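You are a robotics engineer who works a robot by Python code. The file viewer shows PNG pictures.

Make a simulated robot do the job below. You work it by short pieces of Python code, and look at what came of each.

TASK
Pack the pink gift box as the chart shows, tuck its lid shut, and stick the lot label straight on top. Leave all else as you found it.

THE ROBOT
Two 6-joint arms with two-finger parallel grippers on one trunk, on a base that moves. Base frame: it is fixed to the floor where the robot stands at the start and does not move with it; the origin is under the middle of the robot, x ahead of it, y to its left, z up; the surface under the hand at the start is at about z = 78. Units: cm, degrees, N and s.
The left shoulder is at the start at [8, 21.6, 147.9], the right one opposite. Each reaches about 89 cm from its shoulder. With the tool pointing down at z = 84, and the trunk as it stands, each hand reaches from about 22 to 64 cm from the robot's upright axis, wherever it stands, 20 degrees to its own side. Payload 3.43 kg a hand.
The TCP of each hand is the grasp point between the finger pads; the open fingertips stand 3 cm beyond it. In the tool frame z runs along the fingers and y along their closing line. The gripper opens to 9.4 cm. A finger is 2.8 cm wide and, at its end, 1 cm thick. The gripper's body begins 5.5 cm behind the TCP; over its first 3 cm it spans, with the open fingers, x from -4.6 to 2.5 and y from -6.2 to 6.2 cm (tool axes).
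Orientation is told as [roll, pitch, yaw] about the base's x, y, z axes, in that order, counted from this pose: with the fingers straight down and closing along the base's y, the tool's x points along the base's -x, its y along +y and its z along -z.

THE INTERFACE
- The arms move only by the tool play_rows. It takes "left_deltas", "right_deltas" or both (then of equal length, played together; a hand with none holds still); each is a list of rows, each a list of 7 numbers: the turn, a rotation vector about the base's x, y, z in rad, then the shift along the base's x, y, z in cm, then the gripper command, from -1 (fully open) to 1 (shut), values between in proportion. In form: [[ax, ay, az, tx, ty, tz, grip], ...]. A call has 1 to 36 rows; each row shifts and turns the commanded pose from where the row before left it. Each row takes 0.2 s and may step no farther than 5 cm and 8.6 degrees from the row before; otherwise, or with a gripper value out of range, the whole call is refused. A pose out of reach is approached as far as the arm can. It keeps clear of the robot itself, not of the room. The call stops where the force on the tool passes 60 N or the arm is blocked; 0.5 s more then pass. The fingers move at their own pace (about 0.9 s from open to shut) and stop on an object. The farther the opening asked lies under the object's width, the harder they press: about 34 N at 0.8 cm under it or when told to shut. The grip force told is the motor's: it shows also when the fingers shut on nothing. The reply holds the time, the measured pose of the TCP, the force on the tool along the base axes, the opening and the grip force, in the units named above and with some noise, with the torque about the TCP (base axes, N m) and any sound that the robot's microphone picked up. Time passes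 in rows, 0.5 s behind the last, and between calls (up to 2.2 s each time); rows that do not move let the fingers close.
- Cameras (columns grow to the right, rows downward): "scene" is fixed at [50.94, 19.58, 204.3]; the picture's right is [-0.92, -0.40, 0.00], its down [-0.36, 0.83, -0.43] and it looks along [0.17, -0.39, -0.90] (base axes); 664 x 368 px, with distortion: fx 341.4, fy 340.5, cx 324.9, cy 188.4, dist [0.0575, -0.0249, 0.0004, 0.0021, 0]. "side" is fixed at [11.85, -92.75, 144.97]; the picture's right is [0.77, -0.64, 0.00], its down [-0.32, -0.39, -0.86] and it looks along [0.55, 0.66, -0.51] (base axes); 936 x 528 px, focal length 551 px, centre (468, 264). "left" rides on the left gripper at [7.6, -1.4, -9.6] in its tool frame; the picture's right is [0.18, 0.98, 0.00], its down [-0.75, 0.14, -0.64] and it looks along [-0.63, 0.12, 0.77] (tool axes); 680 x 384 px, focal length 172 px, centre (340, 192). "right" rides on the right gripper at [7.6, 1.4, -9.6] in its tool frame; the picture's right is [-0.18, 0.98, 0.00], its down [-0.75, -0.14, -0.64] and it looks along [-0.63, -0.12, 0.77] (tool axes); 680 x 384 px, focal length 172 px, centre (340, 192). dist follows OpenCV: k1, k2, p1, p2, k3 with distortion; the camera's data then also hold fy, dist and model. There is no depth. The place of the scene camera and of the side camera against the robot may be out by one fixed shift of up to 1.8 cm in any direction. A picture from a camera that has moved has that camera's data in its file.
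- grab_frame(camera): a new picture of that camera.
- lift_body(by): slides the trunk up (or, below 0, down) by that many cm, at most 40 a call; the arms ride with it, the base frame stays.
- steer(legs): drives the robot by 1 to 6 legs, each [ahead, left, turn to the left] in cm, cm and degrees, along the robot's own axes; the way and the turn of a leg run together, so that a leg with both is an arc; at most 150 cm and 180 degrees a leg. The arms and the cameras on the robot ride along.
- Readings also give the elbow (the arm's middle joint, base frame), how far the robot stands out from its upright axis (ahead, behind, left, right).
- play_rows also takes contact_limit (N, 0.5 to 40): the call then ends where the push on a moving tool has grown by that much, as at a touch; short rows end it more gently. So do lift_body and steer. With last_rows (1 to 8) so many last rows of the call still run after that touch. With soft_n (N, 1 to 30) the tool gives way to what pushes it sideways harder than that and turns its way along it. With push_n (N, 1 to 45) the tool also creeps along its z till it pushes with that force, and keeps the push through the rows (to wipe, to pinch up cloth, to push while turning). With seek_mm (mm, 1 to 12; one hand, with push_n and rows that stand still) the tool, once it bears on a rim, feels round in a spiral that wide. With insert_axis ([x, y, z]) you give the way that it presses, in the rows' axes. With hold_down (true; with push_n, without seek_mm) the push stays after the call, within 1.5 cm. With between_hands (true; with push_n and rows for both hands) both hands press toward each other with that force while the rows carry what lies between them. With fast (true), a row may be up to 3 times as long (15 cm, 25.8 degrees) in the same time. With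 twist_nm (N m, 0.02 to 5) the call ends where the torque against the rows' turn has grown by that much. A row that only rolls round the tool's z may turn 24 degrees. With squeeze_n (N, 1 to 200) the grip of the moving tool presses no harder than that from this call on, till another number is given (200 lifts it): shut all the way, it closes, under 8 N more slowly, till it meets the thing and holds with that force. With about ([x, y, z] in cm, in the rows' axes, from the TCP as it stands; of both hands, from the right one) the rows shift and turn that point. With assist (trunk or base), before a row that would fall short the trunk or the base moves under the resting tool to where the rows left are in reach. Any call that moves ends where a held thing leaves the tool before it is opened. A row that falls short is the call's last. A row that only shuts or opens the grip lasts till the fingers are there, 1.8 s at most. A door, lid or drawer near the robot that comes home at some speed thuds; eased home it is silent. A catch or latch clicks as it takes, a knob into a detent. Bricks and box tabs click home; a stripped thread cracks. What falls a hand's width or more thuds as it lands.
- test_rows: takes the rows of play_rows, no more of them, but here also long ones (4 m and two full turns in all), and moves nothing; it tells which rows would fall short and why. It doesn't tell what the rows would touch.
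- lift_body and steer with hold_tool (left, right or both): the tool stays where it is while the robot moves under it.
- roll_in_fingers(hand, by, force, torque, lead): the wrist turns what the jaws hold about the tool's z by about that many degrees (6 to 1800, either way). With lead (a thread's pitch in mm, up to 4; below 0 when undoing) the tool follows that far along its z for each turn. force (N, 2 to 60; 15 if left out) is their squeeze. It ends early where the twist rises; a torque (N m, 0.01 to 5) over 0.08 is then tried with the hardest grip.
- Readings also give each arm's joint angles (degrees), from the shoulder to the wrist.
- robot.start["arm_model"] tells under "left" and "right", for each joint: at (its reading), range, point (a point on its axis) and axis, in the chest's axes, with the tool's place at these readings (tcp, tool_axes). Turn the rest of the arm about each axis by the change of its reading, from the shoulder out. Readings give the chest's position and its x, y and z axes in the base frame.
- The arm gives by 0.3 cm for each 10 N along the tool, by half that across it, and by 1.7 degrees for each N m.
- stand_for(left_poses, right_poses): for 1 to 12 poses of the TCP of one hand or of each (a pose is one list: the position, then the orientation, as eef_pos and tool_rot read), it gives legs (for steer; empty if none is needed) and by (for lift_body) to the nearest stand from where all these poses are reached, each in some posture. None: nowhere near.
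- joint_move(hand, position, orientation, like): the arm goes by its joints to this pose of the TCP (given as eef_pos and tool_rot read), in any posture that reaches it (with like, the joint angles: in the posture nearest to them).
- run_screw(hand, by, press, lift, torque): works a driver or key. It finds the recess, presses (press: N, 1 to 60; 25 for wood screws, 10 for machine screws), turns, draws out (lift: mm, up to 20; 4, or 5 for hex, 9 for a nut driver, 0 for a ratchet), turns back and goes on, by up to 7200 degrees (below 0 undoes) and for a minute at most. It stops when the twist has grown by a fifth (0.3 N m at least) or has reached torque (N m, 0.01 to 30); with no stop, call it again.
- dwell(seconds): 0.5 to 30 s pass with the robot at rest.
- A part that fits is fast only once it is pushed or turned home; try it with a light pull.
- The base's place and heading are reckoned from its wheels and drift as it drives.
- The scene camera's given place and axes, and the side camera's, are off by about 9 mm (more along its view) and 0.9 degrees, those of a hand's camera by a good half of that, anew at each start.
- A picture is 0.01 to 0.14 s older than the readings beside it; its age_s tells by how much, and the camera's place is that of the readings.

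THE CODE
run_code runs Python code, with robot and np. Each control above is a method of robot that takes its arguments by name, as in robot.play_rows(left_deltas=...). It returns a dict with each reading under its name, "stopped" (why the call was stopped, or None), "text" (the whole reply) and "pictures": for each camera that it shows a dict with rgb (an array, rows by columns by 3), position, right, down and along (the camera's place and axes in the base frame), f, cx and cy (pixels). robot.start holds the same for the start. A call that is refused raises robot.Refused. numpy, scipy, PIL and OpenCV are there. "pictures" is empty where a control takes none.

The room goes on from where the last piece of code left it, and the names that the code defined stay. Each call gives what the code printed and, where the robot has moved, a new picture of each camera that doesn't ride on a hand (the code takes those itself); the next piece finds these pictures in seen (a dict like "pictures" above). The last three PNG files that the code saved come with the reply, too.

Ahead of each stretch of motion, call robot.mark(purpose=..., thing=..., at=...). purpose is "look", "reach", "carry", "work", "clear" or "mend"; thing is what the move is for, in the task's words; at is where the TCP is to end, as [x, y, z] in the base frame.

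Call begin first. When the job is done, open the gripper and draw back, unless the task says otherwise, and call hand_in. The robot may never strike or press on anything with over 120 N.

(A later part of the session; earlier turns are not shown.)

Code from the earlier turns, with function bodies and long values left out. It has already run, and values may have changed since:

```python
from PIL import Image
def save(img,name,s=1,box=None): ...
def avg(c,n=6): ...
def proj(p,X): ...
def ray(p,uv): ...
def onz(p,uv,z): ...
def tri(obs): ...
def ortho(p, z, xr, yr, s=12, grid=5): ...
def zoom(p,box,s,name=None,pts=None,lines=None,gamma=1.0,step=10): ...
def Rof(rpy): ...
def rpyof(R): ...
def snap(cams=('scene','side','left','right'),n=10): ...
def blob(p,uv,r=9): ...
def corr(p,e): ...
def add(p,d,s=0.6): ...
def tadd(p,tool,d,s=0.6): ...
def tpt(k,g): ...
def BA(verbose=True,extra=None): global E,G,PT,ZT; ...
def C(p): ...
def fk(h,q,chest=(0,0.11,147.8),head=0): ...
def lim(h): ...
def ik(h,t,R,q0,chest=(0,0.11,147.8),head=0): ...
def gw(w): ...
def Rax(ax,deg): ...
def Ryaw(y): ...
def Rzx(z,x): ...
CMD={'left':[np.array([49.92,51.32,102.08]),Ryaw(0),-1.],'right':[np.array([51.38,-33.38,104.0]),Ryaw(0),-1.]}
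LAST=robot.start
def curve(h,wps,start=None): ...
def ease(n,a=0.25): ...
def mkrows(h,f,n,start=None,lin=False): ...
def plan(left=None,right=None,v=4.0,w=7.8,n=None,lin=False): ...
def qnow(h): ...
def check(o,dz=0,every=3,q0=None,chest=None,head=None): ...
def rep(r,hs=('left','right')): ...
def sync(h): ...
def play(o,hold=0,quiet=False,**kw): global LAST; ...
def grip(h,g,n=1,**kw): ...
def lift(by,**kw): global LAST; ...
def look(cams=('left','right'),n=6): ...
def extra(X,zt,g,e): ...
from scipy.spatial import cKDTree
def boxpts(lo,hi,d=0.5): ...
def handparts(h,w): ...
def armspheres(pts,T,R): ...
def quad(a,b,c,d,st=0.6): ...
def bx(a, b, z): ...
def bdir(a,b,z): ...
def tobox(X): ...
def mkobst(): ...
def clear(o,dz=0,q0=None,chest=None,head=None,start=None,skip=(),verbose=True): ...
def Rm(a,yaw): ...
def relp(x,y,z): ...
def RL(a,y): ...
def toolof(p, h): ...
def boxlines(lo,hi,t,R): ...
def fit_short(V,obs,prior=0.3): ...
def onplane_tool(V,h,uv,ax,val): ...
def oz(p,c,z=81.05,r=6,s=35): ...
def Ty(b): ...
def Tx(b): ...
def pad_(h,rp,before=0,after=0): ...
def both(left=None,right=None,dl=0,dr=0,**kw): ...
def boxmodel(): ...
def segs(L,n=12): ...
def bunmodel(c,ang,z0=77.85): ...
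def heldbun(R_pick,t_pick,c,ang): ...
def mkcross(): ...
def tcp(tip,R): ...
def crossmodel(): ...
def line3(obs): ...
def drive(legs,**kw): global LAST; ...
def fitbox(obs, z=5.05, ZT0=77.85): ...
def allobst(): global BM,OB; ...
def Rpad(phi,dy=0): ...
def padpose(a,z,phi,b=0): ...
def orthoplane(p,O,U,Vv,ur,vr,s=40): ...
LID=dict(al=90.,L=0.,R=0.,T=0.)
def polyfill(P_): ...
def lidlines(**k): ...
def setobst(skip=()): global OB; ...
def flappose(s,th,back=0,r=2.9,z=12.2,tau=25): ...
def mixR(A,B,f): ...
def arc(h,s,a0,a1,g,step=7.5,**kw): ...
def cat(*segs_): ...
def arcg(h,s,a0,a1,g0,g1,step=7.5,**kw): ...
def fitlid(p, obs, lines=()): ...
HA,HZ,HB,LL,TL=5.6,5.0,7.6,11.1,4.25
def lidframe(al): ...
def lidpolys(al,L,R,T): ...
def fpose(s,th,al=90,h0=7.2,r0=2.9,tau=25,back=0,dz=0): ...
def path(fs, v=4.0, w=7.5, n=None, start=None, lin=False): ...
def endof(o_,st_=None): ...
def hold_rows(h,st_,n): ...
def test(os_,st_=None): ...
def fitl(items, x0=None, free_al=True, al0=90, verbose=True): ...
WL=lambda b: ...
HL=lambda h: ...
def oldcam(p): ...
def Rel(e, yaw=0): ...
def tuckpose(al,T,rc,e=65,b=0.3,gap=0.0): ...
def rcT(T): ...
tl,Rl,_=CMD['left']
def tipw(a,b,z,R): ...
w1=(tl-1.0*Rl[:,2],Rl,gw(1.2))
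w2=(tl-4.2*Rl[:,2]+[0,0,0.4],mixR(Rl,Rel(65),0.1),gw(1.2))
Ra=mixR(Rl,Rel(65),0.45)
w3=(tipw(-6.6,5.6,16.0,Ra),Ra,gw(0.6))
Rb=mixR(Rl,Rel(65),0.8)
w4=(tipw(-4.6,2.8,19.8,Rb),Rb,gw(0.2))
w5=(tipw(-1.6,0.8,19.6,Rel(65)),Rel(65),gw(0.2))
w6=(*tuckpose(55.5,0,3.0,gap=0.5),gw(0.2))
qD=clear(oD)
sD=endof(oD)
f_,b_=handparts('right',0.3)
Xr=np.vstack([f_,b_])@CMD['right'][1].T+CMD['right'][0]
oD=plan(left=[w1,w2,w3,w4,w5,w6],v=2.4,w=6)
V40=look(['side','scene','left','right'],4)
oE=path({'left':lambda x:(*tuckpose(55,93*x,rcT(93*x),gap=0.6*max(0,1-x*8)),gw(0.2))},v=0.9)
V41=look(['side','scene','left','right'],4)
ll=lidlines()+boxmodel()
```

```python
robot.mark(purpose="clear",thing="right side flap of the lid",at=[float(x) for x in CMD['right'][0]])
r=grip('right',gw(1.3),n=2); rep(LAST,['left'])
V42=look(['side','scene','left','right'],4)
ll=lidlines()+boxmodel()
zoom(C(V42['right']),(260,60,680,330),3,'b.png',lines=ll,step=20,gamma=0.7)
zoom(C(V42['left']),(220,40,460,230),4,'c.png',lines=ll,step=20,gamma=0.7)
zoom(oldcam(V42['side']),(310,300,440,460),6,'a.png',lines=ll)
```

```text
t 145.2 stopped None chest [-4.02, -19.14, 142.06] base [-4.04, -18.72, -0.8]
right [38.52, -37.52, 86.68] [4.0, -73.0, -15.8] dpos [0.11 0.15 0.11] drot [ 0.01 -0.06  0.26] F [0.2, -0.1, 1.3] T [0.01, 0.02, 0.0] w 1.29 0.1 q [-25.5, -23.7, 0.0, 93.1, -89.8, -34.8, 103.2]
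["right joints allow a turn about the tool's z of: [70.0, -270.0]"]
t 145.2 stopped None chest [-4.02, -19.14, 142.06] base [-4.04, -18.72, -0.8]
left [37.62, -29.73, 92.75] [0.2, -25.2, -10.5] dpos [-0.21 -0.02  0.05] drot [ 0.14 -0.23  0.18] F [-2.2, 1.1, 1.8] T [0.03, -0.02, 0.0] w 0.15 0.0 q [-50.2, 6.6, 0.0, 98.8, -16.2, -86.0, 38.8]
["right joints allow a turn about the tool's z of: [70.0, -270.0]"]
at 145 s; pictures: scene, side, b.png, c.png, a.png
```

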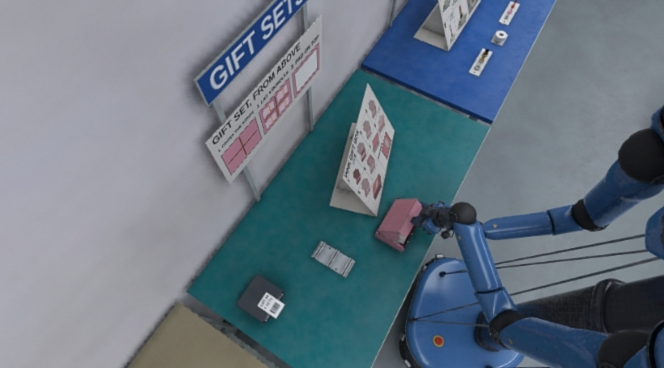

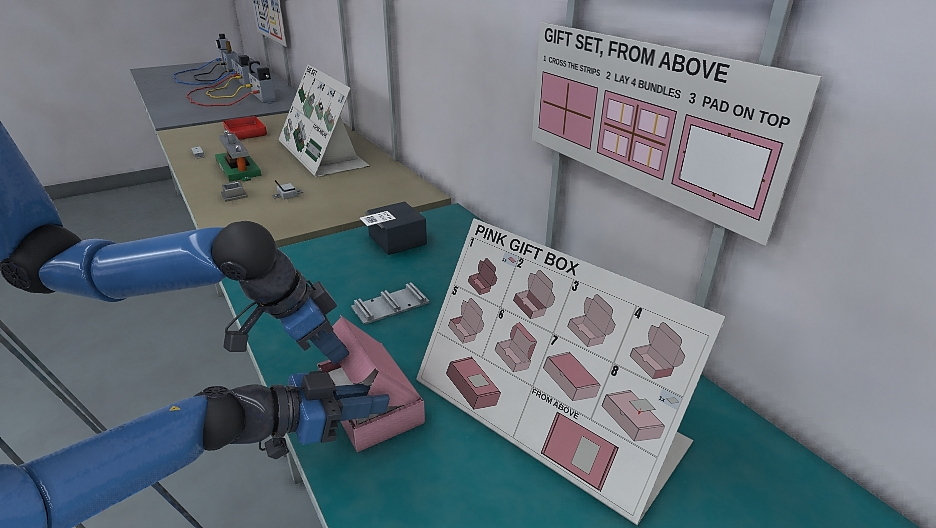

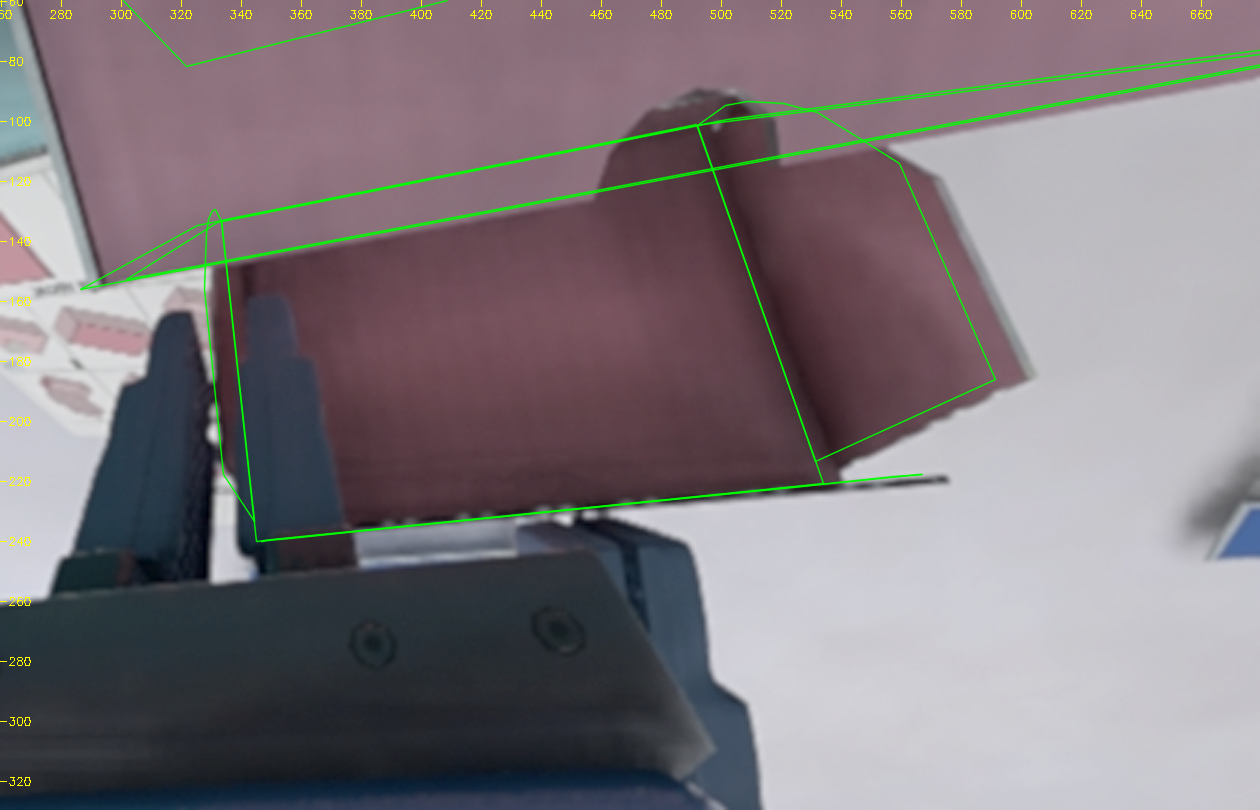

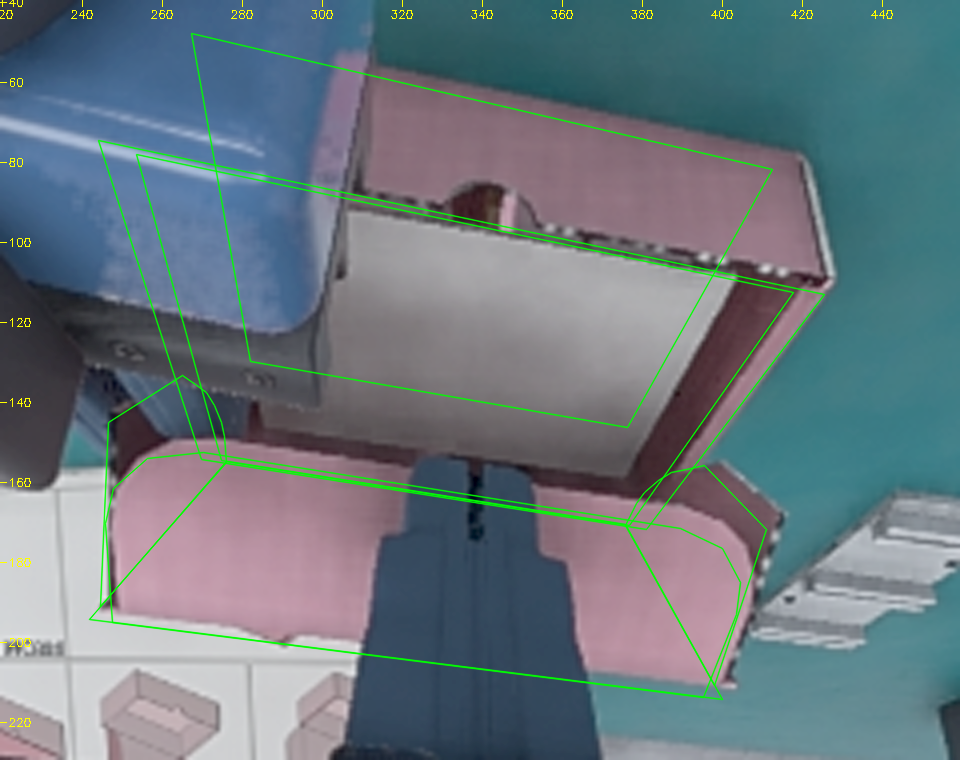

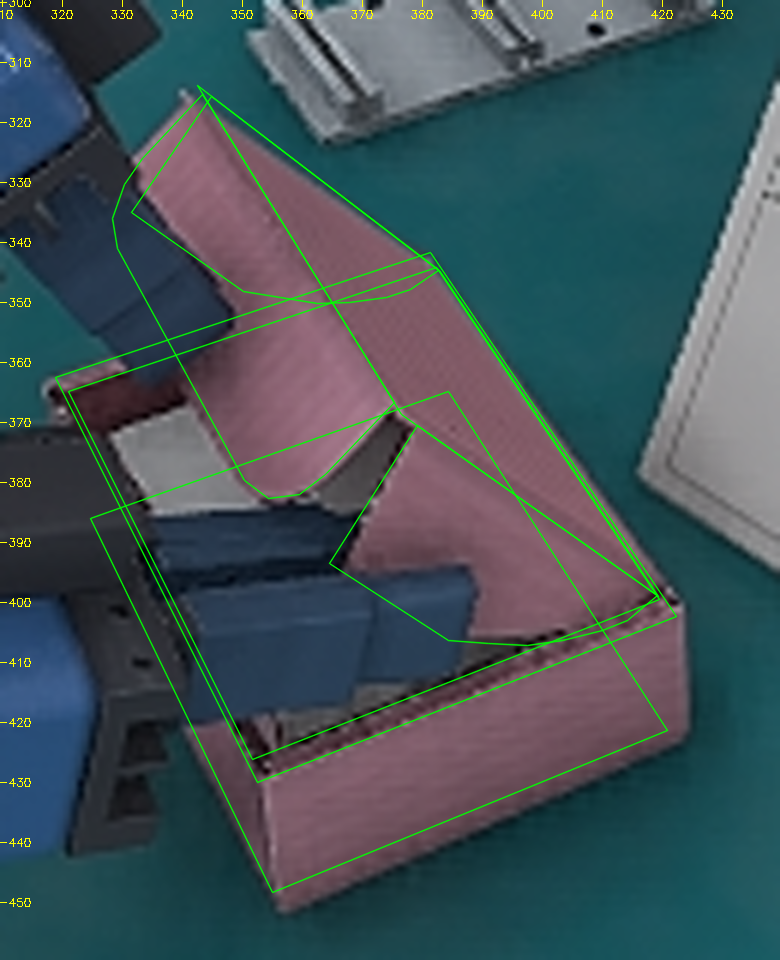

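```python
pL,pR,pS=C(V42['left']),C(V42['right']),oldcam(V42['side'])
iS=[(pS,'bp',(-5.68,-8.5,0),(356.8,451.7)),(pS,'bp',(5.68,-8.5,0),(424.5,422)),(pS,'bp',(-5.68,-8.5,5.05),(353.5,429.5)),(pS,'bp',(5.68,-8.5,5.05),(423.5,400.5)),(pS,'bp',(-5.68,8.5,5.05),(317,364)),(pS,'lp',(-7.1,LL),(375,367.5)),(pS,'lp',(7.55,LL),(339.5,315))]
FW=lambda z:((-5.68,-8,z),(-5.68,8,z))
iL=[(pL,'bp',(-5.68,8.5,5.05),(428.5,110)),(pL,'bp',(-5.68,8.5,0),(421,78)),(pL,'box',FW(0),(315,56)),(pL,'box',FW(5.05),(312,86.5)),(pL,'box',WL(8.5),(396,155)),(pL,'lp',(7.55,LL),(403.5,211)),(pL,'lp',(-7.55,LL),(244.5,191))]
iR=[(pR,'bp',(-5.68,-8.5,5.05),(290,155.5)),(pR,'box',FW(5.05),(458,125.5)),(pR,'box',FW(5.05),(679,83.5)),(pR,'lp',(7.55,LL),(541,221))]
for it in (iS,iL,iR,iS+iL+iR): x=fitl(it,al0=54)
```

```text
[ 42.9  -30.81  -8.72  53.53] [ 0.   0.8  0.8 -0.6  0.9  0.7 -0.2 -0.8 -0.3  0.1 -1.  -0.2 -0.5 -0.2  0.2]
[ 42.76 -30.76  -9.43  53.26] [ 0.   0.   0.3  0.6 -0.1  0.8 -1.4  0.3  0.4 -0.1 -0.7  0.3]
[ 42.81 -30.69 -10.62  53.99] [0.  0.1 0.6 0.9 0.4 0.  0.4]
[ 42.87 -30.76  -9.19  53.51] [ 0.  -0.1  0.7 -1.1  1.2 -0.2 -0.3 -1.4 -0.   0.1 -1.3 -0.9 -0.5 -0.1  0.  -0.6  1.   0.2  0.6 -0.5 -2.7  0.1 -0.   0.5 -0.   1.5 -1.6  0.1  1.2
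  0.2  1.4  1.3]
at 145 s; pictures: none, as the robot has not moved
```

```python
BOXC=np.array([42.85,-30.77,77.85]); BOXY=-9.2
tl=np.array(LAST['left_eef_pos']); Rl=Rof(LAST['left_tool_rot']); corner=tl+3*Rl[:,2]-1.4*Rl[:,0]
H,u,n,w=lidframe(53.5); d_=corner-(H+LL*u); print('corner',tobox(corner),'r',np.hypot(d_@u,d_@n),'T',np.degrees(np.arctan2(d_@n,d_@u))+np.degrees(0.1/2.3))
LID.update(al=53.5,L=85.,R=85.,T=90.); setobst()
def toppose(al,s,b,R,gap=0.0,wid=0.15):
    H,u,n,w=lidframe(al); c=np.array([[sx*1.4,sy*(1.0+wid/2),0] for sx in(-1,1) for sy in(-1,1)])@R.T
    off=0.1+gap-(c@(-n)).min(); k=np.argmin(c@(-n)); tip=H+s*u+b*w-n*off
    return tip-3*R[:,2],R
RT=Rel(72,70)
tr_,Rr_,_=CMD['right']
x1=(tr_-2.0*Rr_[:,2],Rr_,gw(1.3))
x2=(tr_-4.2*Rr_[:,2]+bdir(0,-0.5,0),Rr_,gw(1.3))
Ra=mixR(Rr_,RT,0.25); x3=(tipw(-4.6,-12.0,11.0,Ra),Ra,gw(0.8))
Rb=mixR(Rr_,RT,0.62); x4=(tipw(-0.3,-11.5,14.6,Rb),Rb,gw(0.2))
Rc=mixR(Rr_,RT,0.92); x5=(tipw(3.6,-5.5,13.6,Rc),Rc,gw(0.2))
x6=(*toppose(53.5,6.0,-1.2,RT,gap=0.5),gw(0.2))
oF=plan(right=[x1,x2,x3,x4,x5,x6],v=2.6,w=7)
qF=clear(oF); sF=endof(oF)
clear({'right':(oF['right'][0][:-3],oF['right'][1][:-3])},skip=('lidR',))
print([tobox(t_+3*R_[:,2]).round(1).tolist() for t_,R_,_ in oF['right'][1]])
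```

```text
corner [-2.79  0.14 12.78] r 2.1167574896155115 T 88.61482507787467
25 rows {'left/-dq': (-0.5, 0), 'right/-dq': (-58.3, 7), 'right/fing/walls': (1.6, 0), 'right/body/walls': (4.9, 0), 'right/fing/lidpanel': (0.7, 24), 'right/fing/lidR': (0.3, 2), 'right/fing/lidT': (0.6, 1), 'right/body/lidT': (3.9, 0), 'right/body/table': (1.5, 0), 'Lfing/Rfing': (4.2, 0), 'Lfing/Rbody': (2.1, 0), 'Lbody/Rbody': (1.8, 24), 'Lbody/Rarm': (2.8, 1), 'Larm/Rarm': (3.0, 24)} {'right': [-4.0, 6.0, 99.0, 15.0, -95.0, -55.0]}
22 rows {'left/-dq': (-0.5, 0), 'right/-dq': (-58.3, 7), 'right/fing/walls': (1.6, 0), 'right/body/walls': (4.9, 0), 'right/fing/lidpanel': (1.7, 21), 'right/fing/lidT': (0.6, 1), 'right/body/lidT': (3.9, 0), 'right/body/table': (1.5, 0), 'Lfing/Rfing': (4.2, 0), 'Lfing/Rbody': (2.1, 0), 'Lbody/Rbody': (2.4, 21), 'Lbody/Rarm': (2.8, 1), 'Larm/Rarm': (4.5, 21)} {'right': [-0.0, 4.0, 104.0, 16.0, -96.0, -56.0]}
[[-0.8, -7.6, 8.0], [-1.5, -7.5, 8.2], [-2.4, -7.6, 8.4], [-3.8, -7.8, 8.8], [-4.5, -8.0, 9.2], [-4.6, -8.7, 9.7], [-4.6, -10.0, 10.1], [-4.6, -11.2, 10.5], [-4.6, -12.0, 10.9], [-4.5, -12.1, 11.5], [-4.0, -12.1, 12.3], [-3.2, -12.0, 13.1], [-2.3, -11.9, 13.9], [-1.3, -11.7, 14.4], [-0.4, -11.5, 14.6], [0.5, -11.1, 14.5], [1.4, -10.1, 14.3], [2.3, -8.8, 14.1], [3.1, -7.3, 13.9], [3.5, -5.9, 13.7], [3.7, -4.7, 13.3], [3.8, -3.5, 12.6], [3.7, -2.5, 11.9], [3.7, -1.7, 11.4], [3.7, -1.2, 11.0]]
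at 145 s; pictures: none, as the robot has not moved
```

```python
RT=Rel(68,65)
x1=(tr_-2.0*Rr_[:,2],Rr_,gw(1.3))
x2=(tr_-4.3*Rr_[:,2]+bdir(0,-0.4,-0.2),Rr_,gw(1.3))
Ra=Rel(34,-2); x3=(tipw(-4.4,-11.8,10.2,Ra),Ra,gw(0.8))
Rb=Rel(56,20); x4=(tipw(-0.3,-11.8,14.2,Rb),Rb,gw(0.2))
Rc=Rel(66,52); x5=(tipw(3.8,-6.0,13.4,Rc),Rc,gw(0.2))
x6=(*toppose(53.5,6.0,-1.2,RT,gap=0.5),gw(0.2))
oF=plan(right=[x1,x2,x3,x4,x5,x6],v=2.6,w=7)
qF=clear(oF); sF=endof(oF)
clear({'right':(oF['right'][0][:-3],oF['right'][1][:-3])},skip=('lidR',))
print([tobox(t_+3*R_[:,2]).round(1).tolist() for t_,R_,_ in oF['right'][1]])
def alT(x): 
    al=53.5+(18-53.5)*x; return al,np.interp(al,[18,24,53.5],[109,113,89])
def fL(x):
    al,T=alT(x); return (*tuckpose(al,T,rcc(al,T),b=0.15),gw(0.2))
def rcc(al,T,r=2.15):
    H,u,n,w=lidframe(al); d=u*np.cos(np.radians(T))+n*np.sin(np.radians(T)); return r+1.4*(Rel(65)[:,0]@d)
def fR(x):
    al,T=alT(x); return (*toppose(al,6.0-0.3*x,-1.2,RT,gap=0.5*max(0,1-x*10)-0.05),gw(0.2))
print('left start mismatch',fL(0)[0]-CMD['left'][0], np.array(LAST['left_eef_pos'])-CMD['left'][0])
oG=path({'left':fL,'right':fR},start=sF,v=0.9)
qG=clear(oG,q0=qF,start=sF,skip=('lidR','lidL','lidT','lidpanel'))
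test([oF,oG])
for x in (0,.25,.5,.75,.85,1):
    al,T=alT(x); P_=lidpolys(al,85,85,T)['T']; print(round(al,1),round(T,1),'tuck tip',tobox((P_[4]+P_[5])/2).round(2),'Ltip',tobox(fL(x)[0]+3*fL(x)[1][:,2]).round(2),'Rtip',tobox(fR(x)[0]+3*RT[:,2]).round(2))
```

```text
24 rows {'left/-dq': (-0.5, 0), 'right/-dq': (-24.9, 6), 'right/fing/walls': (1.6, 0), 'right/body/walls': (4.9, 0), 'right/fing/lidpanel': (0.6, 23), 'right/body/lidpanel': (4.7, 23), 'right/fing/lidR': (0.2, 1), 'right/fing/lidT': (0.5, 1), 'right/body/lidT': (3.9, 0), 'right/body/table': (1.5, 0), 'Lfing/Rfing': (4.2, 23), 'Lfing/Rbody': (2.1, 0), 'Lbody/Rbody': (1.5, 23), 'Lbody/Rarm': (2.8, 1), 'Larm/Rarm': (3.6, 23)} {'right': [-2.0, 4.0, 101.0, 18.0, -92.0, -52.0]}
21 rows {'left/-dq': (-0.5, 0), 'right/-dq': (-24.9, 6), 'right/fing/walls': (1.6, 0), 'right/body/walls': (4.9, 0), 'right/fing/lidpanel': (1.6, 20), 'right/fing/lidT': (0.5, 1), 'right/body/lidT': (3.9, 0), 'right/body/table': (1.5, 0), 'Lfing/Rfing': (4.2, 0), 'Lfing/Rbody': (2.1, 0), 'Lbody/Rbody': (2.5, 20), 'Lbody/Rarm': (2.8, 1), 'Larm/Rarm': (4.8, 20)} {'right': [1.0, 3.0, 104.0, 18.0, -93.0, -49.0]}
[[-0.8, -7.6, 8.0], [-1.6, -7.5, 8.2], [-2.6, -7.6, 8.5], [-4.2, -7.8, 8.8], [-4.5, -8.1, 9.1], [-4.5, -9.3, 9.5], [-4.4, -10.9, 9.8], [-4.4, -11.9, 10.3], [-4.1, -12.1, 11.0], [-3.4, -12.3, 12.1], [-2.4, -12.2, 13.1], [-1.4, -12.1, 13.9], [-0.4, -11.8, 14.2], [0.4, -11.4, 14.1], [1.3, -10.6, 14.0], [2.2, -9.6, 13.9], [3.0, -8.3, 13.7], [3.5, -7.0, 13.6], [3.8, -5.8, 13.4], [3.9, -4.6, 12.9], [3.9, -3.4, 12.3], [3.9, -2.4, 11.7], [3.8, -1.7, 11.3], [3.7, -1.2, 11.1]]
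left start mismatch [-0.23 -0.06  0.03] [-0.21 -0.02  0.05]
11 rows {'left/-dq': (-2.0, 0), 'left/fing/walls': (0.9, 10), 'right/-dq': (-0.9, 1), 'right/fing/walls': (4.8, 10), 'Lfing/Rfing': (3.9, 8), 'Lfing/Rbody': (2.8, 1), 'Lbody/Rfing': (3.7, 8), 'Lbody/Rbody': (0.7, 8), 'Lbody/Rarm': (3.8, 1), 'Larm/Rbody': (4.3, 8), 'Larm/Rarm': (3.2, 5)} {'left': [-52.0, 3.0, 91.0, -18.0, -76.0, 46.0], 'right': [-3.0, -2.0, 101.0, 18.0, -86.0, -52.0]}
merge 1 every row is in reach
53.5 89.0 tuck tip [-4.46 -0.   11.45] Ltip [-4.08  0.15 12.16] Rtip [ 3.71 -1.2  11.06]
44.6 96.2 tuck tip [-4.94 -0.    9.47] Ltip [-4.98  0.15 10.58] Rtip [ 2.43 -1.2  10.22]
35.8 103.4 tuck tip [-5.02 -0.    7.55] Ltip [-5.59  0.15  8.94] Rtip [ 1.65 -1.2   9.53]
26.9 110.7 tuck tip [-4.76 -0.    5.79] Ltip [-5.9   0.15  7.3 ] Rtip [ 0.99 -1.2   8.69]
23.3 112.6 tuck tip [-4.65 -0.    5.15] Ltip [-5.99  0.15  6.65] Rtip [ 0.77 -1.2   8.32]
18.0 109.0 tuck tip [-4.88  0.    4.18] Ltip [-6.29  0.15  5.69] Rtip [ 0.49 -1.2   7.73]
at 145 s; pictures: scene, side
```

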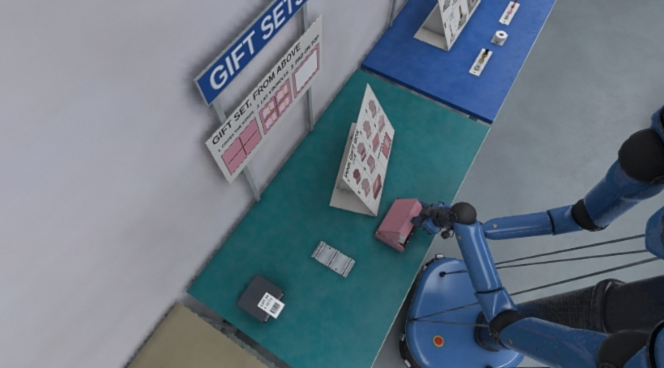

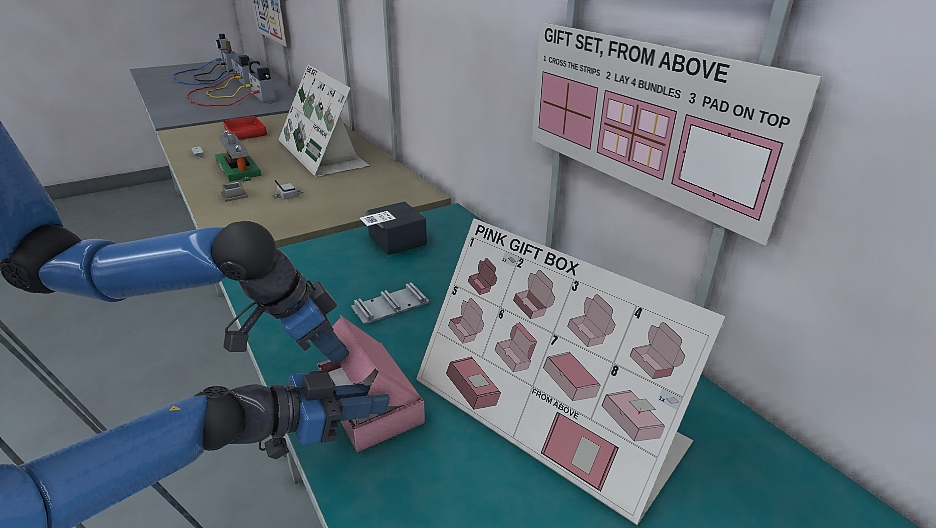

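```python
RT=Rel(60,80)
Ra=Rel(32,-3); x3=(tipw(-4.4,-11.8,10.2,Ra),Ra,gw(0.8))
Rb=Rel(55,22); x4=(tipw(-0.3,-11.8,14.2,Rb),Rb,gw(0.2))
Rc=Rel(61,64); x5=(tipw(3.8,-6.0,13.2,Rc),Rc,gw(0.2))
x6=(*toppose(53.5,6.0,-1.5,RT,gap=0.5),gw(0.2))
oF=plan(right=[x1,x2,x3,x4,x5,x6],v=2.6,w=6.6)
qF=clear(oF); sF=endof(oF)
dL=CMD['left'][0]-fL(0)[0]
def fL2(x):
    t_,R_,g_=fL(x); return t_+dL,R_,g_
def fR(x):
    al,T=alT(x); return (*toppose(al,6.0-0.3*x,-1.5,RT,gap=0.5*max(0,1-x*10)-0.05),gw(0.2))
oG=path({'left':fL2,'right':fR},start=sF,v=0.9)
qG=clear(oG,q0=qF,start=sF,skip=('lidR','lidL','lidT','lidpanel'))
test([oF,oG])
```

```text
28 rows {'left/-dq': (-0.5, 0), 'right/-dq': (-23.6, 7), 'right/fing/walls': (1.6, 0), 'right/body/walls': (4.9, 0), 'right/fing/lidpanel': (0.9, 27), 'right/body/lidpanel': (3.2, 27), 'right/fing/lidR': (0.3, 2), 'right/body/lidR': (3.7, 27), 'right/fing/lidT': (0.6, 1), 'right/body/lidT': (3.2, 27), 'right/body/table': (1.5, 0), 'Lfing/Rfing': (4.2, 0), 'Lfing/Rbody': (2.1, 0), 'Lbody/Rbody': (2.8, 5), 'Lbody/Rarm': (2.8, 1)} {'right': [4.0, 5.0, 97.0, 29.0, -93.0, -72.0]}
11 rows {'left/-dq': (-1.8, 0), 'left/fing/walls': (0.8, 10), 'right/-dq': (-0.8, 1), 'right/fing/walls': (4.7, 10), 'Lfing/Rfing': (4.3, 8), 'Lfing/Rbody': (3.8, 1), 'Lbody/Rfing': (4.4, 10), 'Lbody/Rbody': (1.7, 7)} {'left': [-52.0, 4.0, 91.0, -17.0, -76.0, 45.0], 'right': [3.0, 0.0, 97.0, 29.0, -89.0, -74.0]}
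merge 2 every row is in reach
at 145 s; pictures: scene, side
```

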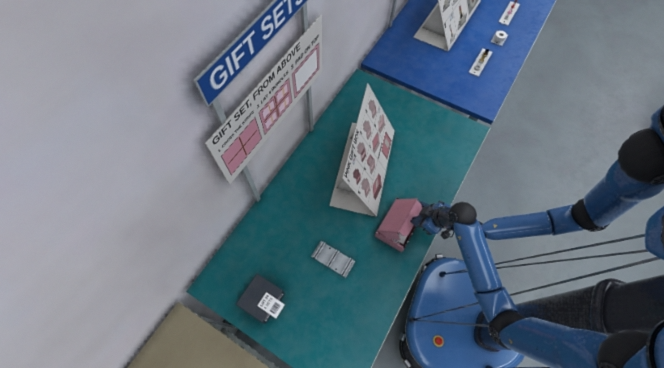

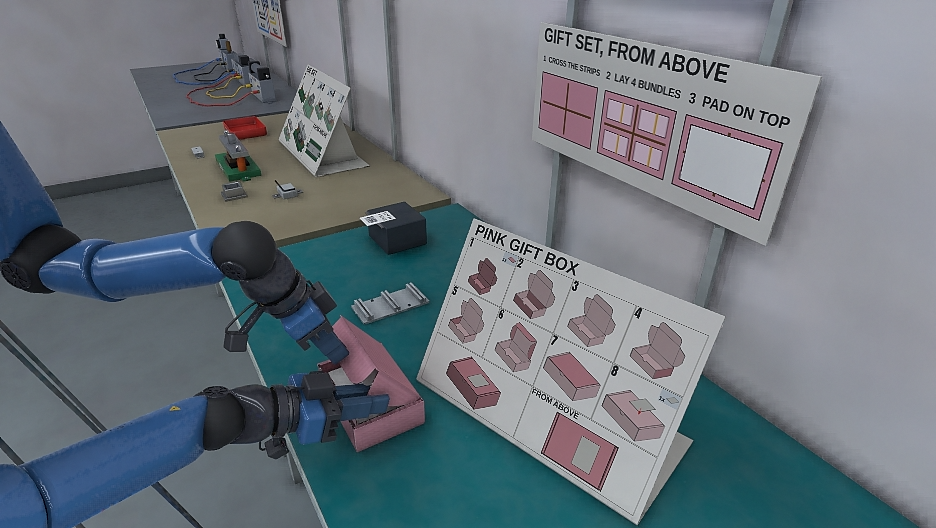

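```python
robot.mark(purpose="reach",thing="top of the lid",at=[float(x) for x in x6[0]])
r=play(oF); rep(LAST,['left'])
V43=look(['side','scene','left','right'],4)
ll=lidlines()+boxmodel()
zoom(C(V43['right']),(200,30,500,260),4,'b.png',lines=ll,step=20,gamma=0.7)
zoom(C(V43['left']),(220,40,460,230),4,'c.png',lines=ll,step=20,gamma=0.7)
zoom(oldcam(V43['side']),(310,300,440,460),6,'a.png',lines=ll)
```

```text
t 151.3 stopped None chest [-3.99, -19.14, 142.06] base [-4.03, -18.72, -0.8]
right [45.88, -34.11, 91.71] [-0.1, -30.1, 70.8] dpos [0.14 0.14 0.23] drot [ 0.07 -0.11 -0.05] F [0.1, -1.0, 0.1] T [0.01, -0.01, -0.02] w 0.24 0.0 q [4.0, 5.3, 0.0, 96.9, 29.1, -93.4, -71.6]
["right joints allow a turn about the tool's z of: [240.0, -100.0]"]
t 151.3 stopped None chest [-3.99, -19.14, 142.06] base [-4.03, -18.72, -0.8]
left [37.64, -29.7, 92.79] [0.2, -25.2, -10.5] dpos [-0.19  0.01  0.09] drot [ 0.14 -0.23  0.18] F [-0.8, 1.0, 2.1] T [0.03, -0.04, 0.01] w 0.15 0.2 q [-50.2, 6.6, 0.0, 98.8, -16.2, -86.0, 38.8]
["right joints allow a turn about the tool's z of: [240.0, -100.0]"]
at 151 s; pictures: scene, side, b.png, c.png, a.png
```

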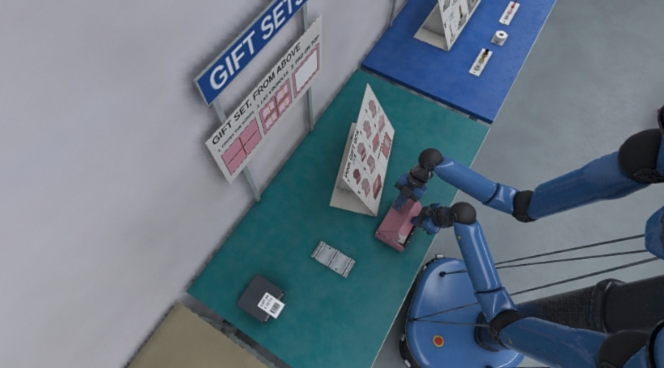

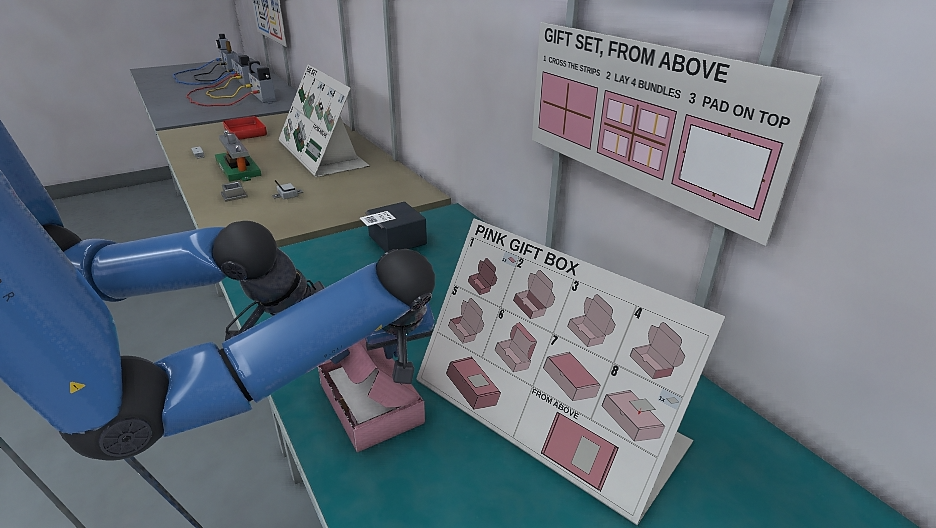

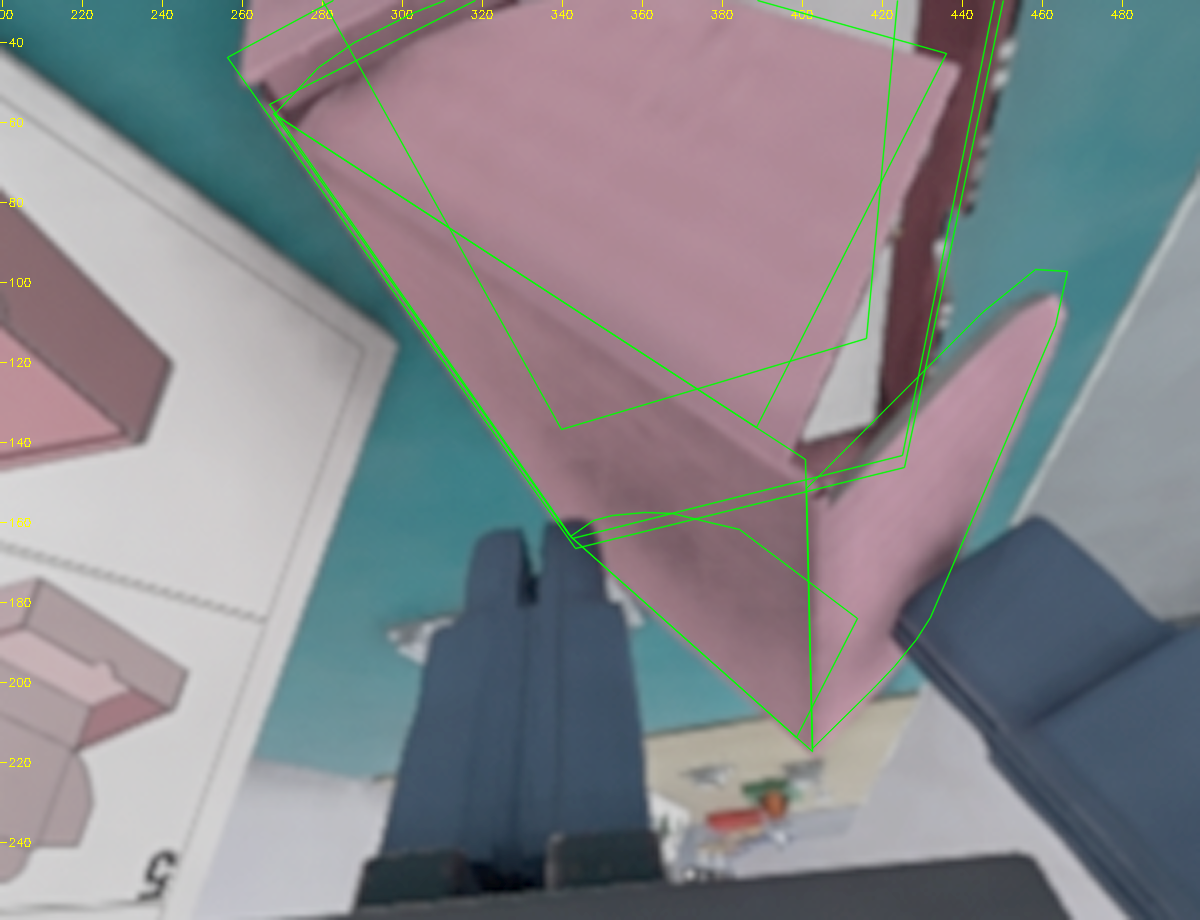

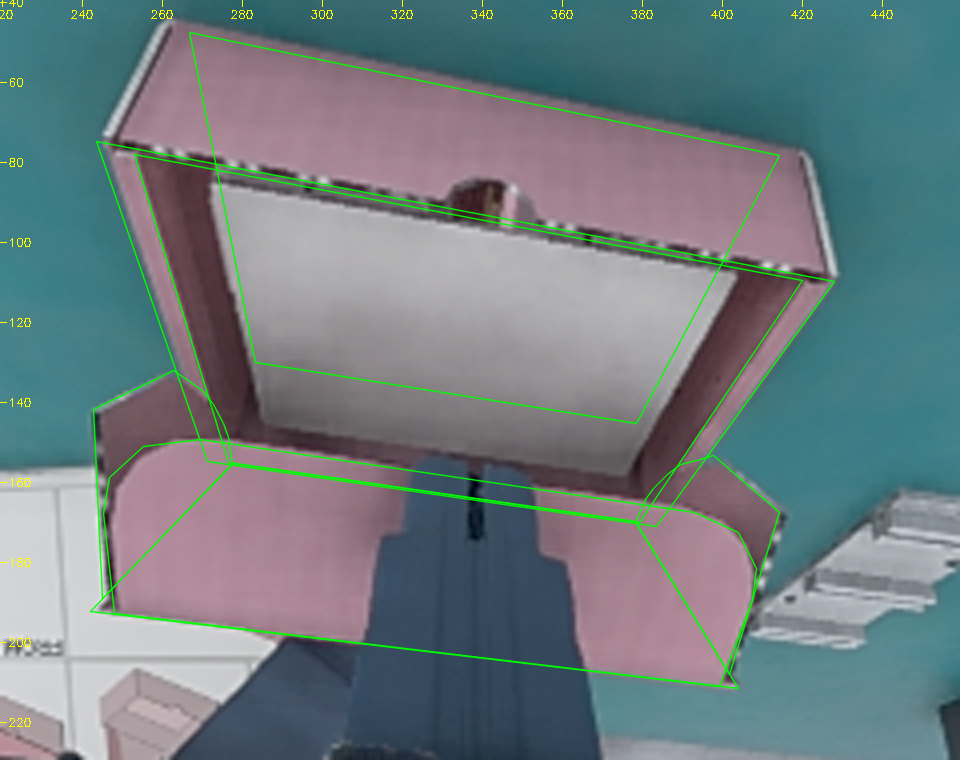

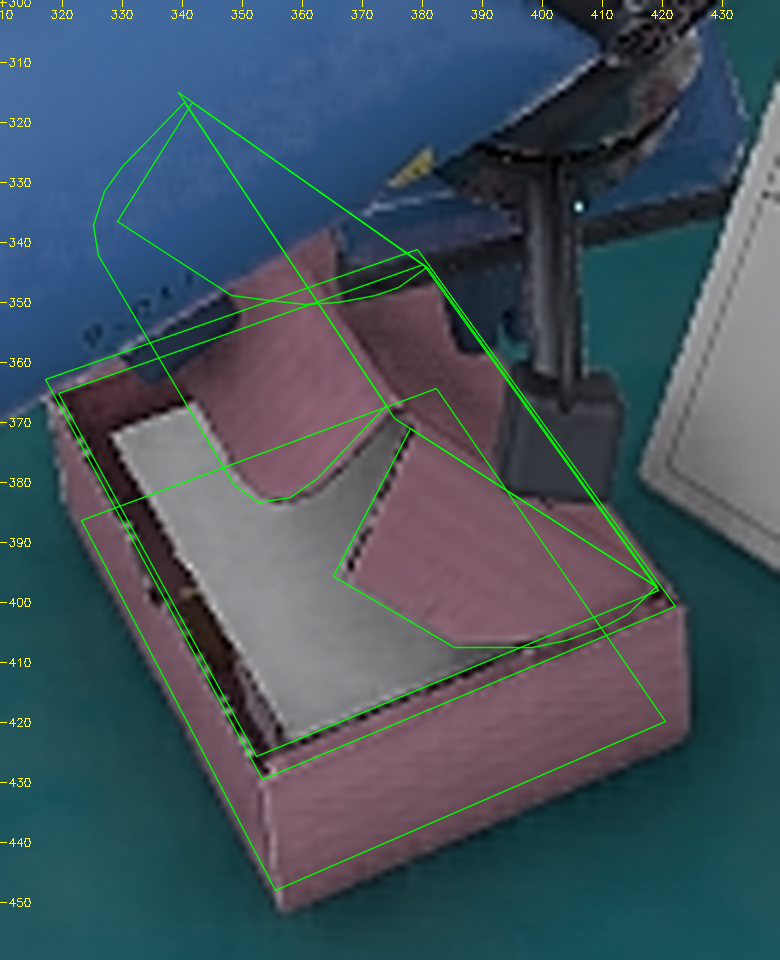

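```python
def fR2(x):
    t_,R_,g_=fR(x); return t_-np.array([0.1,0.1,0.2])*min(1,x*6),R_,g_
X1=0.78
oG1=path({'left':lambda x:fL2(X1*x),'right':lambda x:fR2(X1*x)},v=0.8)
robot.mark(purpose="work",thing="lid, tuck flap into the box",at=[float(x) for x in fL2(1)[0]])
r=play(oG1,hold=2,contact_limit=12)
LID.update(al=alT(X1)[0],T=alT(X1)[1]); print(LID)
V44=look(['side','scene','left','right'],4)
ll=lidlines()+boxmodel()
zoom(C(V44['right']),(230,0,530,230),4,'b.png',lines=ll,step=20,gamma=0.7)
zoom(C(V44['left']),(200,70,470,260),4,'c.png',lines=ll,step=20,gamma=0.7)
zoom(oldcam(V44['side']),(310,330,440,460),7,'a.png',lines=ll)
```

```text
t 153.0 stopped stopped in row 5 (right hand): the force on the tool changed by as much as was asked; the commanded pose now lies on the row's line, as far along as the tool got chest [-4.01, -19.13, 142.04] base [-4.05, -18.72, -0.8]
left [36.79, -29.5, 91.1] [0.0, -24.9, -9.2] dpos [ 0.78 -0.09  3.46] drot [ 0.02  0.1  -0.  ] F [-1.8, -0.4, 0.0] T [-0.01, 0.01, 0.0] w 0.15 0.1 q [-51.2, 5.4, 0.0, 97.6, -16.7, -84.4, 41.7]
right [44.78, -34.15, 91.1] [-1.0, -30.4, 71.0] dpos [ 1.83 -0.23  2.23] drot [ 0.1  -0.95 -0.3 ] F [2.6, 0.5, 3.9] T [0.03, -0.04, -0.03] w 0.2 0.1 q [4.1, 3.3, 0.0, 98.3, 29.2, -92.1, -72.1]
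["left joints allow a turn about the tool's z of: [210.0, -130.0]", "right joints allow a turn about the tool's z of: [240.0, -100.0]", "stopped in row 5 (right hand): the force on the tool changed by as much as was asked; the commanded pose now lies on the row's line, as far along as the tool got"]
{'al': 25.81, 'L': 85.0, 'R': 85.0, 'T': np.float64(111.52745762711865)}
at 153 s; pictures: scene, side, b.png, c.png, a.png
```

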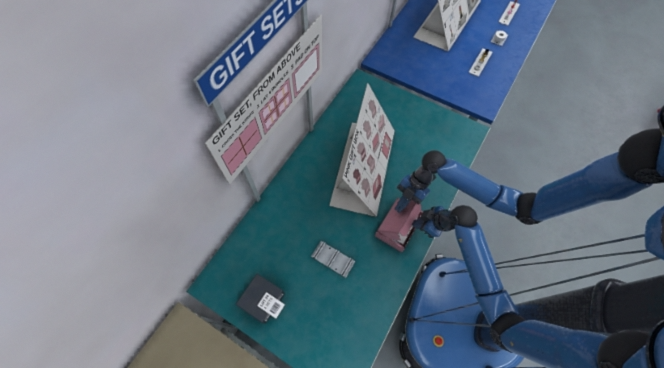

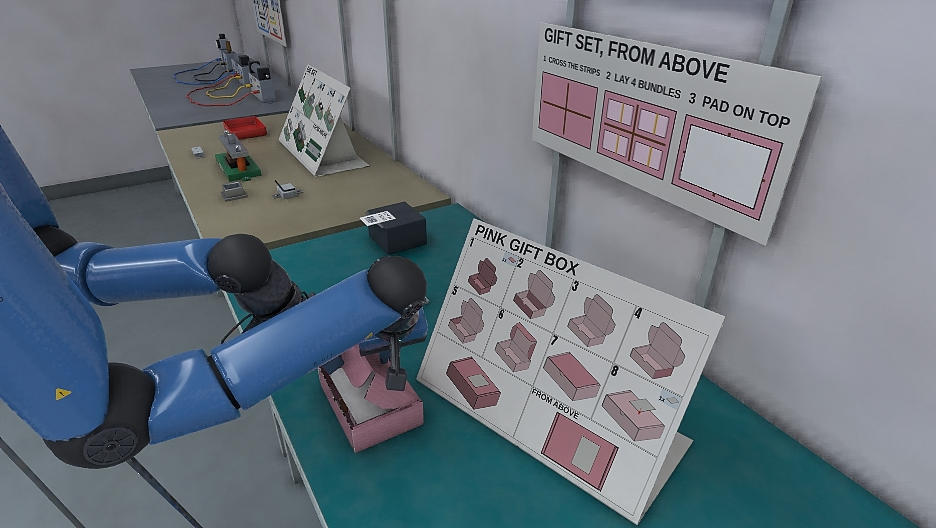

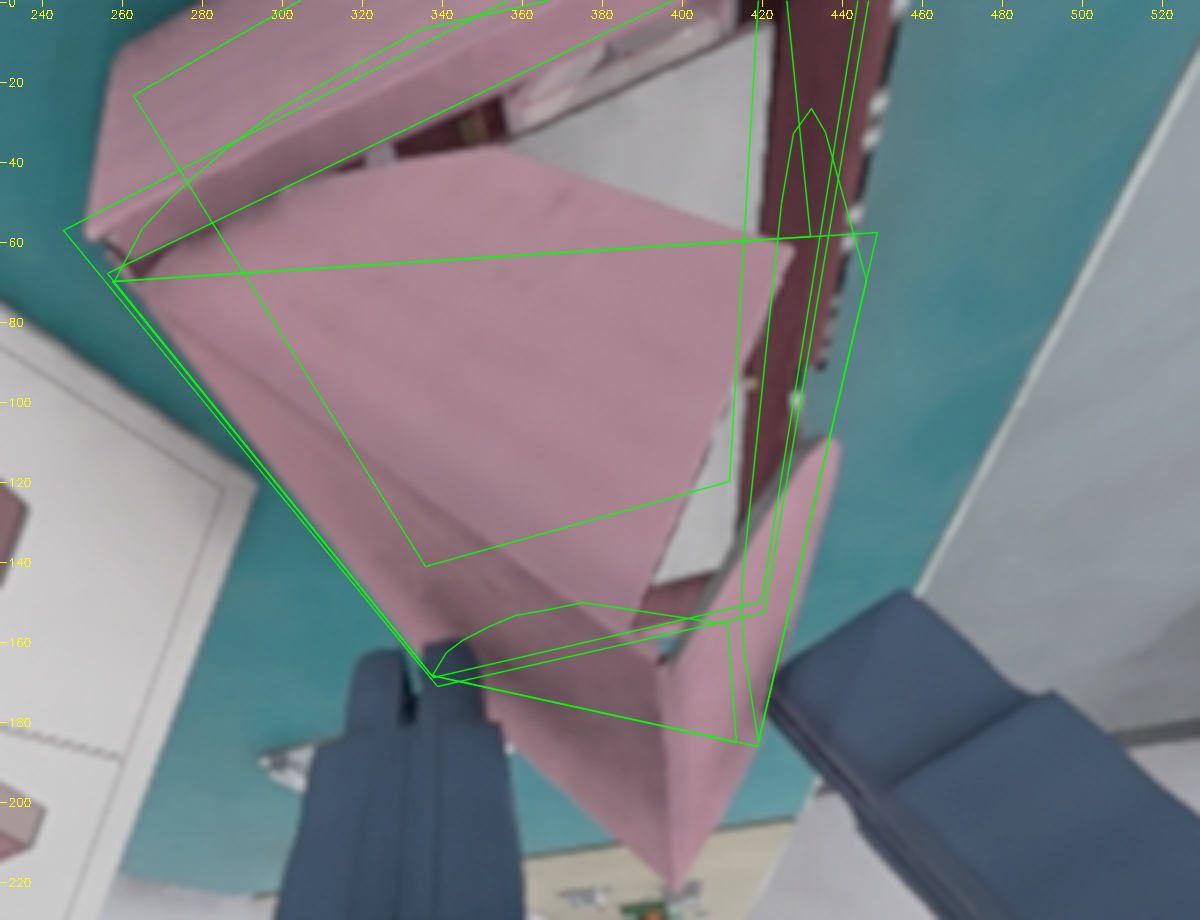

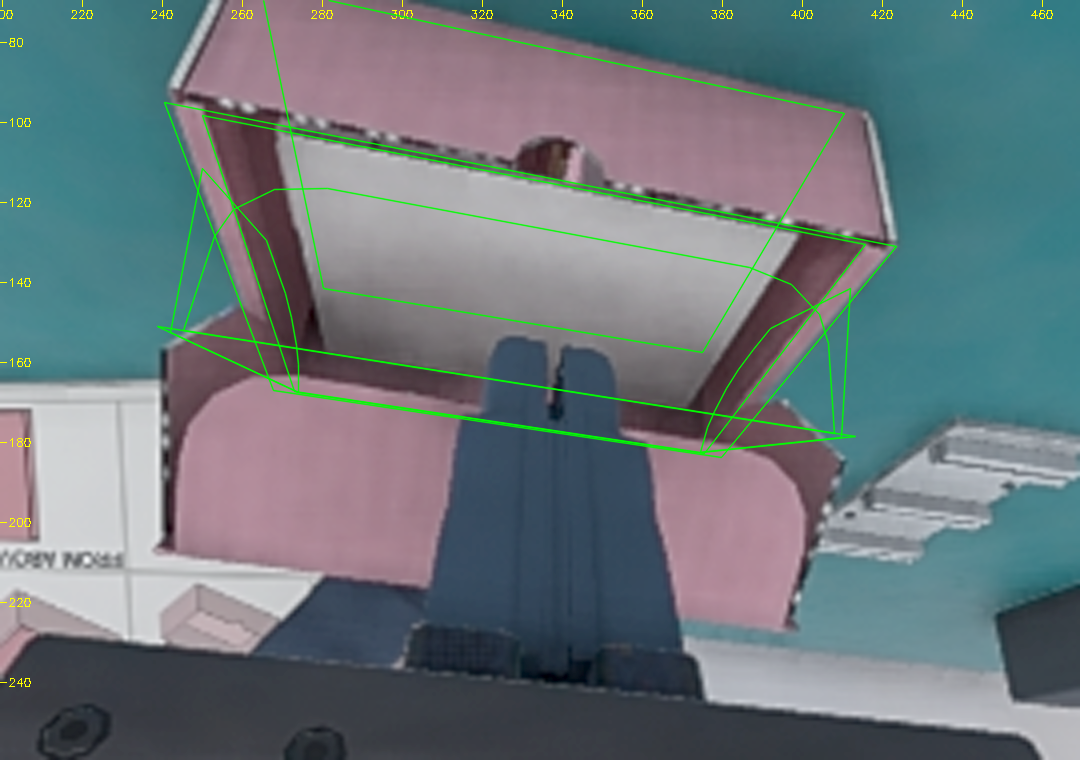

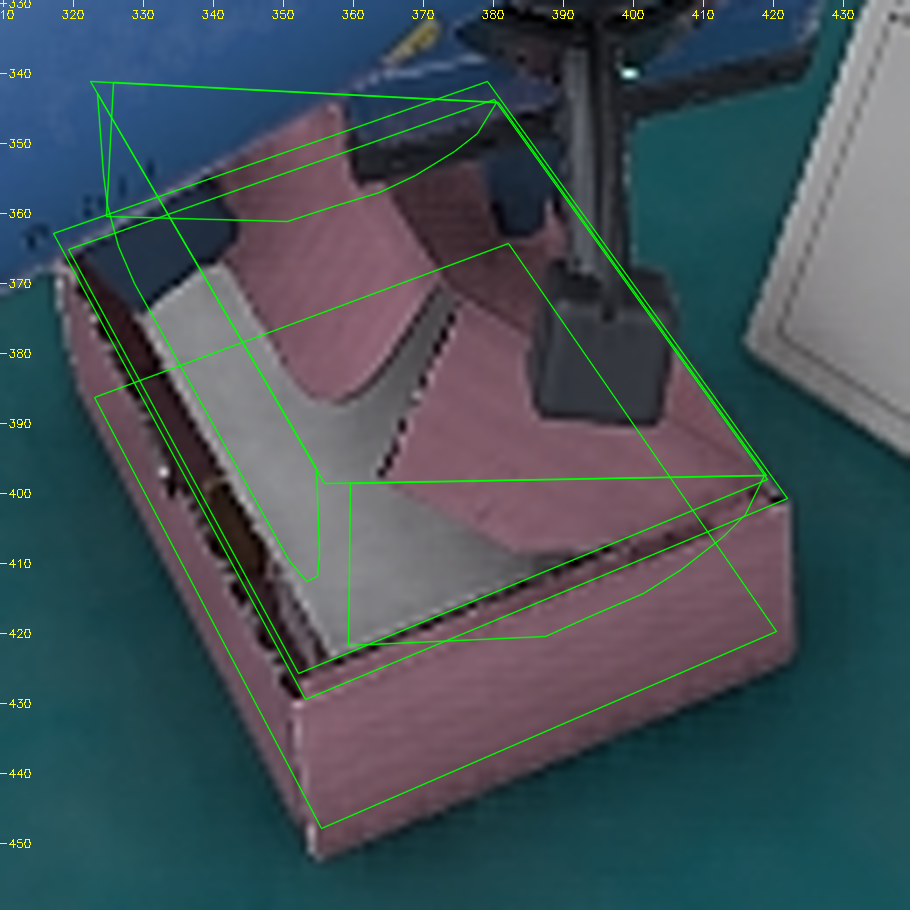

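```python
print(r['text'])
pL,pR,pS=C(V44['left']),C(V44['right']),oldcam(V44['side'])
zoom(pR,(245,0,385,90),8,'a.png',step=10,gamma=0.8)
a_=zoom(pL,(232,125,292,215),9,step=10,gamma=0.7); b_=zoom(pL,(360,145,420,235),9,step=10,gamma=0.7)
Image.fromarray(np.hstack([a_,b_])).save('b.png')
a_=zoom(pS,(355,380,430,430),12,step=10,gamma=0.8); b_=zoom(V44['scene'],(365,215,440,265),12,step=10,gamma=0.7)
Image.fromarray(np.vstack([a_,b_])).save('c.png')
```

```text
t: 153.0
left_eef_pos: [36.79, -29.5, 91.1]
left_tool_rot: [0.0, -24.9, -9.2]
left_wrist_force: [-1.8, -0.4, 0.0]
left_ft_torque: [-0.01, 0.01, 0.0]
left_width: 0.15
left_grip_force: 0.1
left_joint angles: [-51.2, 5.4, 0.0, 97.6, -16.7, -84.4, 41.7]
left_elbow: [8.64, -2.96, 106.66]
right_eef_pos: [44.78, -34.15, 91.1]
right_tool_rot: [-1.0, -30.4, 71.0]
right_wrist_force: [2.6, 0.5, 3.9]
right_ft_torque: [0.03, -0.04, -0.03]
right_width: 0.2
right_grip_force: 0.1
right_joint angles: [4.1, 3.3, 0.0, 98.3, 29.2, -92.1, -72.1]
right_elbow: [9.74, -41.09, 105.68]
left joints allow a turn about the tool's z of: [210.0, -130.0]
right joints allow a turn about the tool's z of: [240.0, -100.0]
trunk travel left (down, up): [-75.2, 8.8]
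robot x, y, heading: [-4.05, -18.72, -0.8]
stands out: [53.4, 37.5, 34.8, 34.9]
chest position: [-4.01, -19.13, 142.04]
chest axes: [[0.9999, -0.0136, 0.0001], [0.0136, 0.9999, -0.0001], [-0.0001, 0.0001, 1.0]]
stopped in row 5 (right hand): the force on the tool changed by as much as was asked; the commanded pose now lies on the row's line, as far along as the tool got
at 153 s; pictures: a.png, b.png, c.png
```

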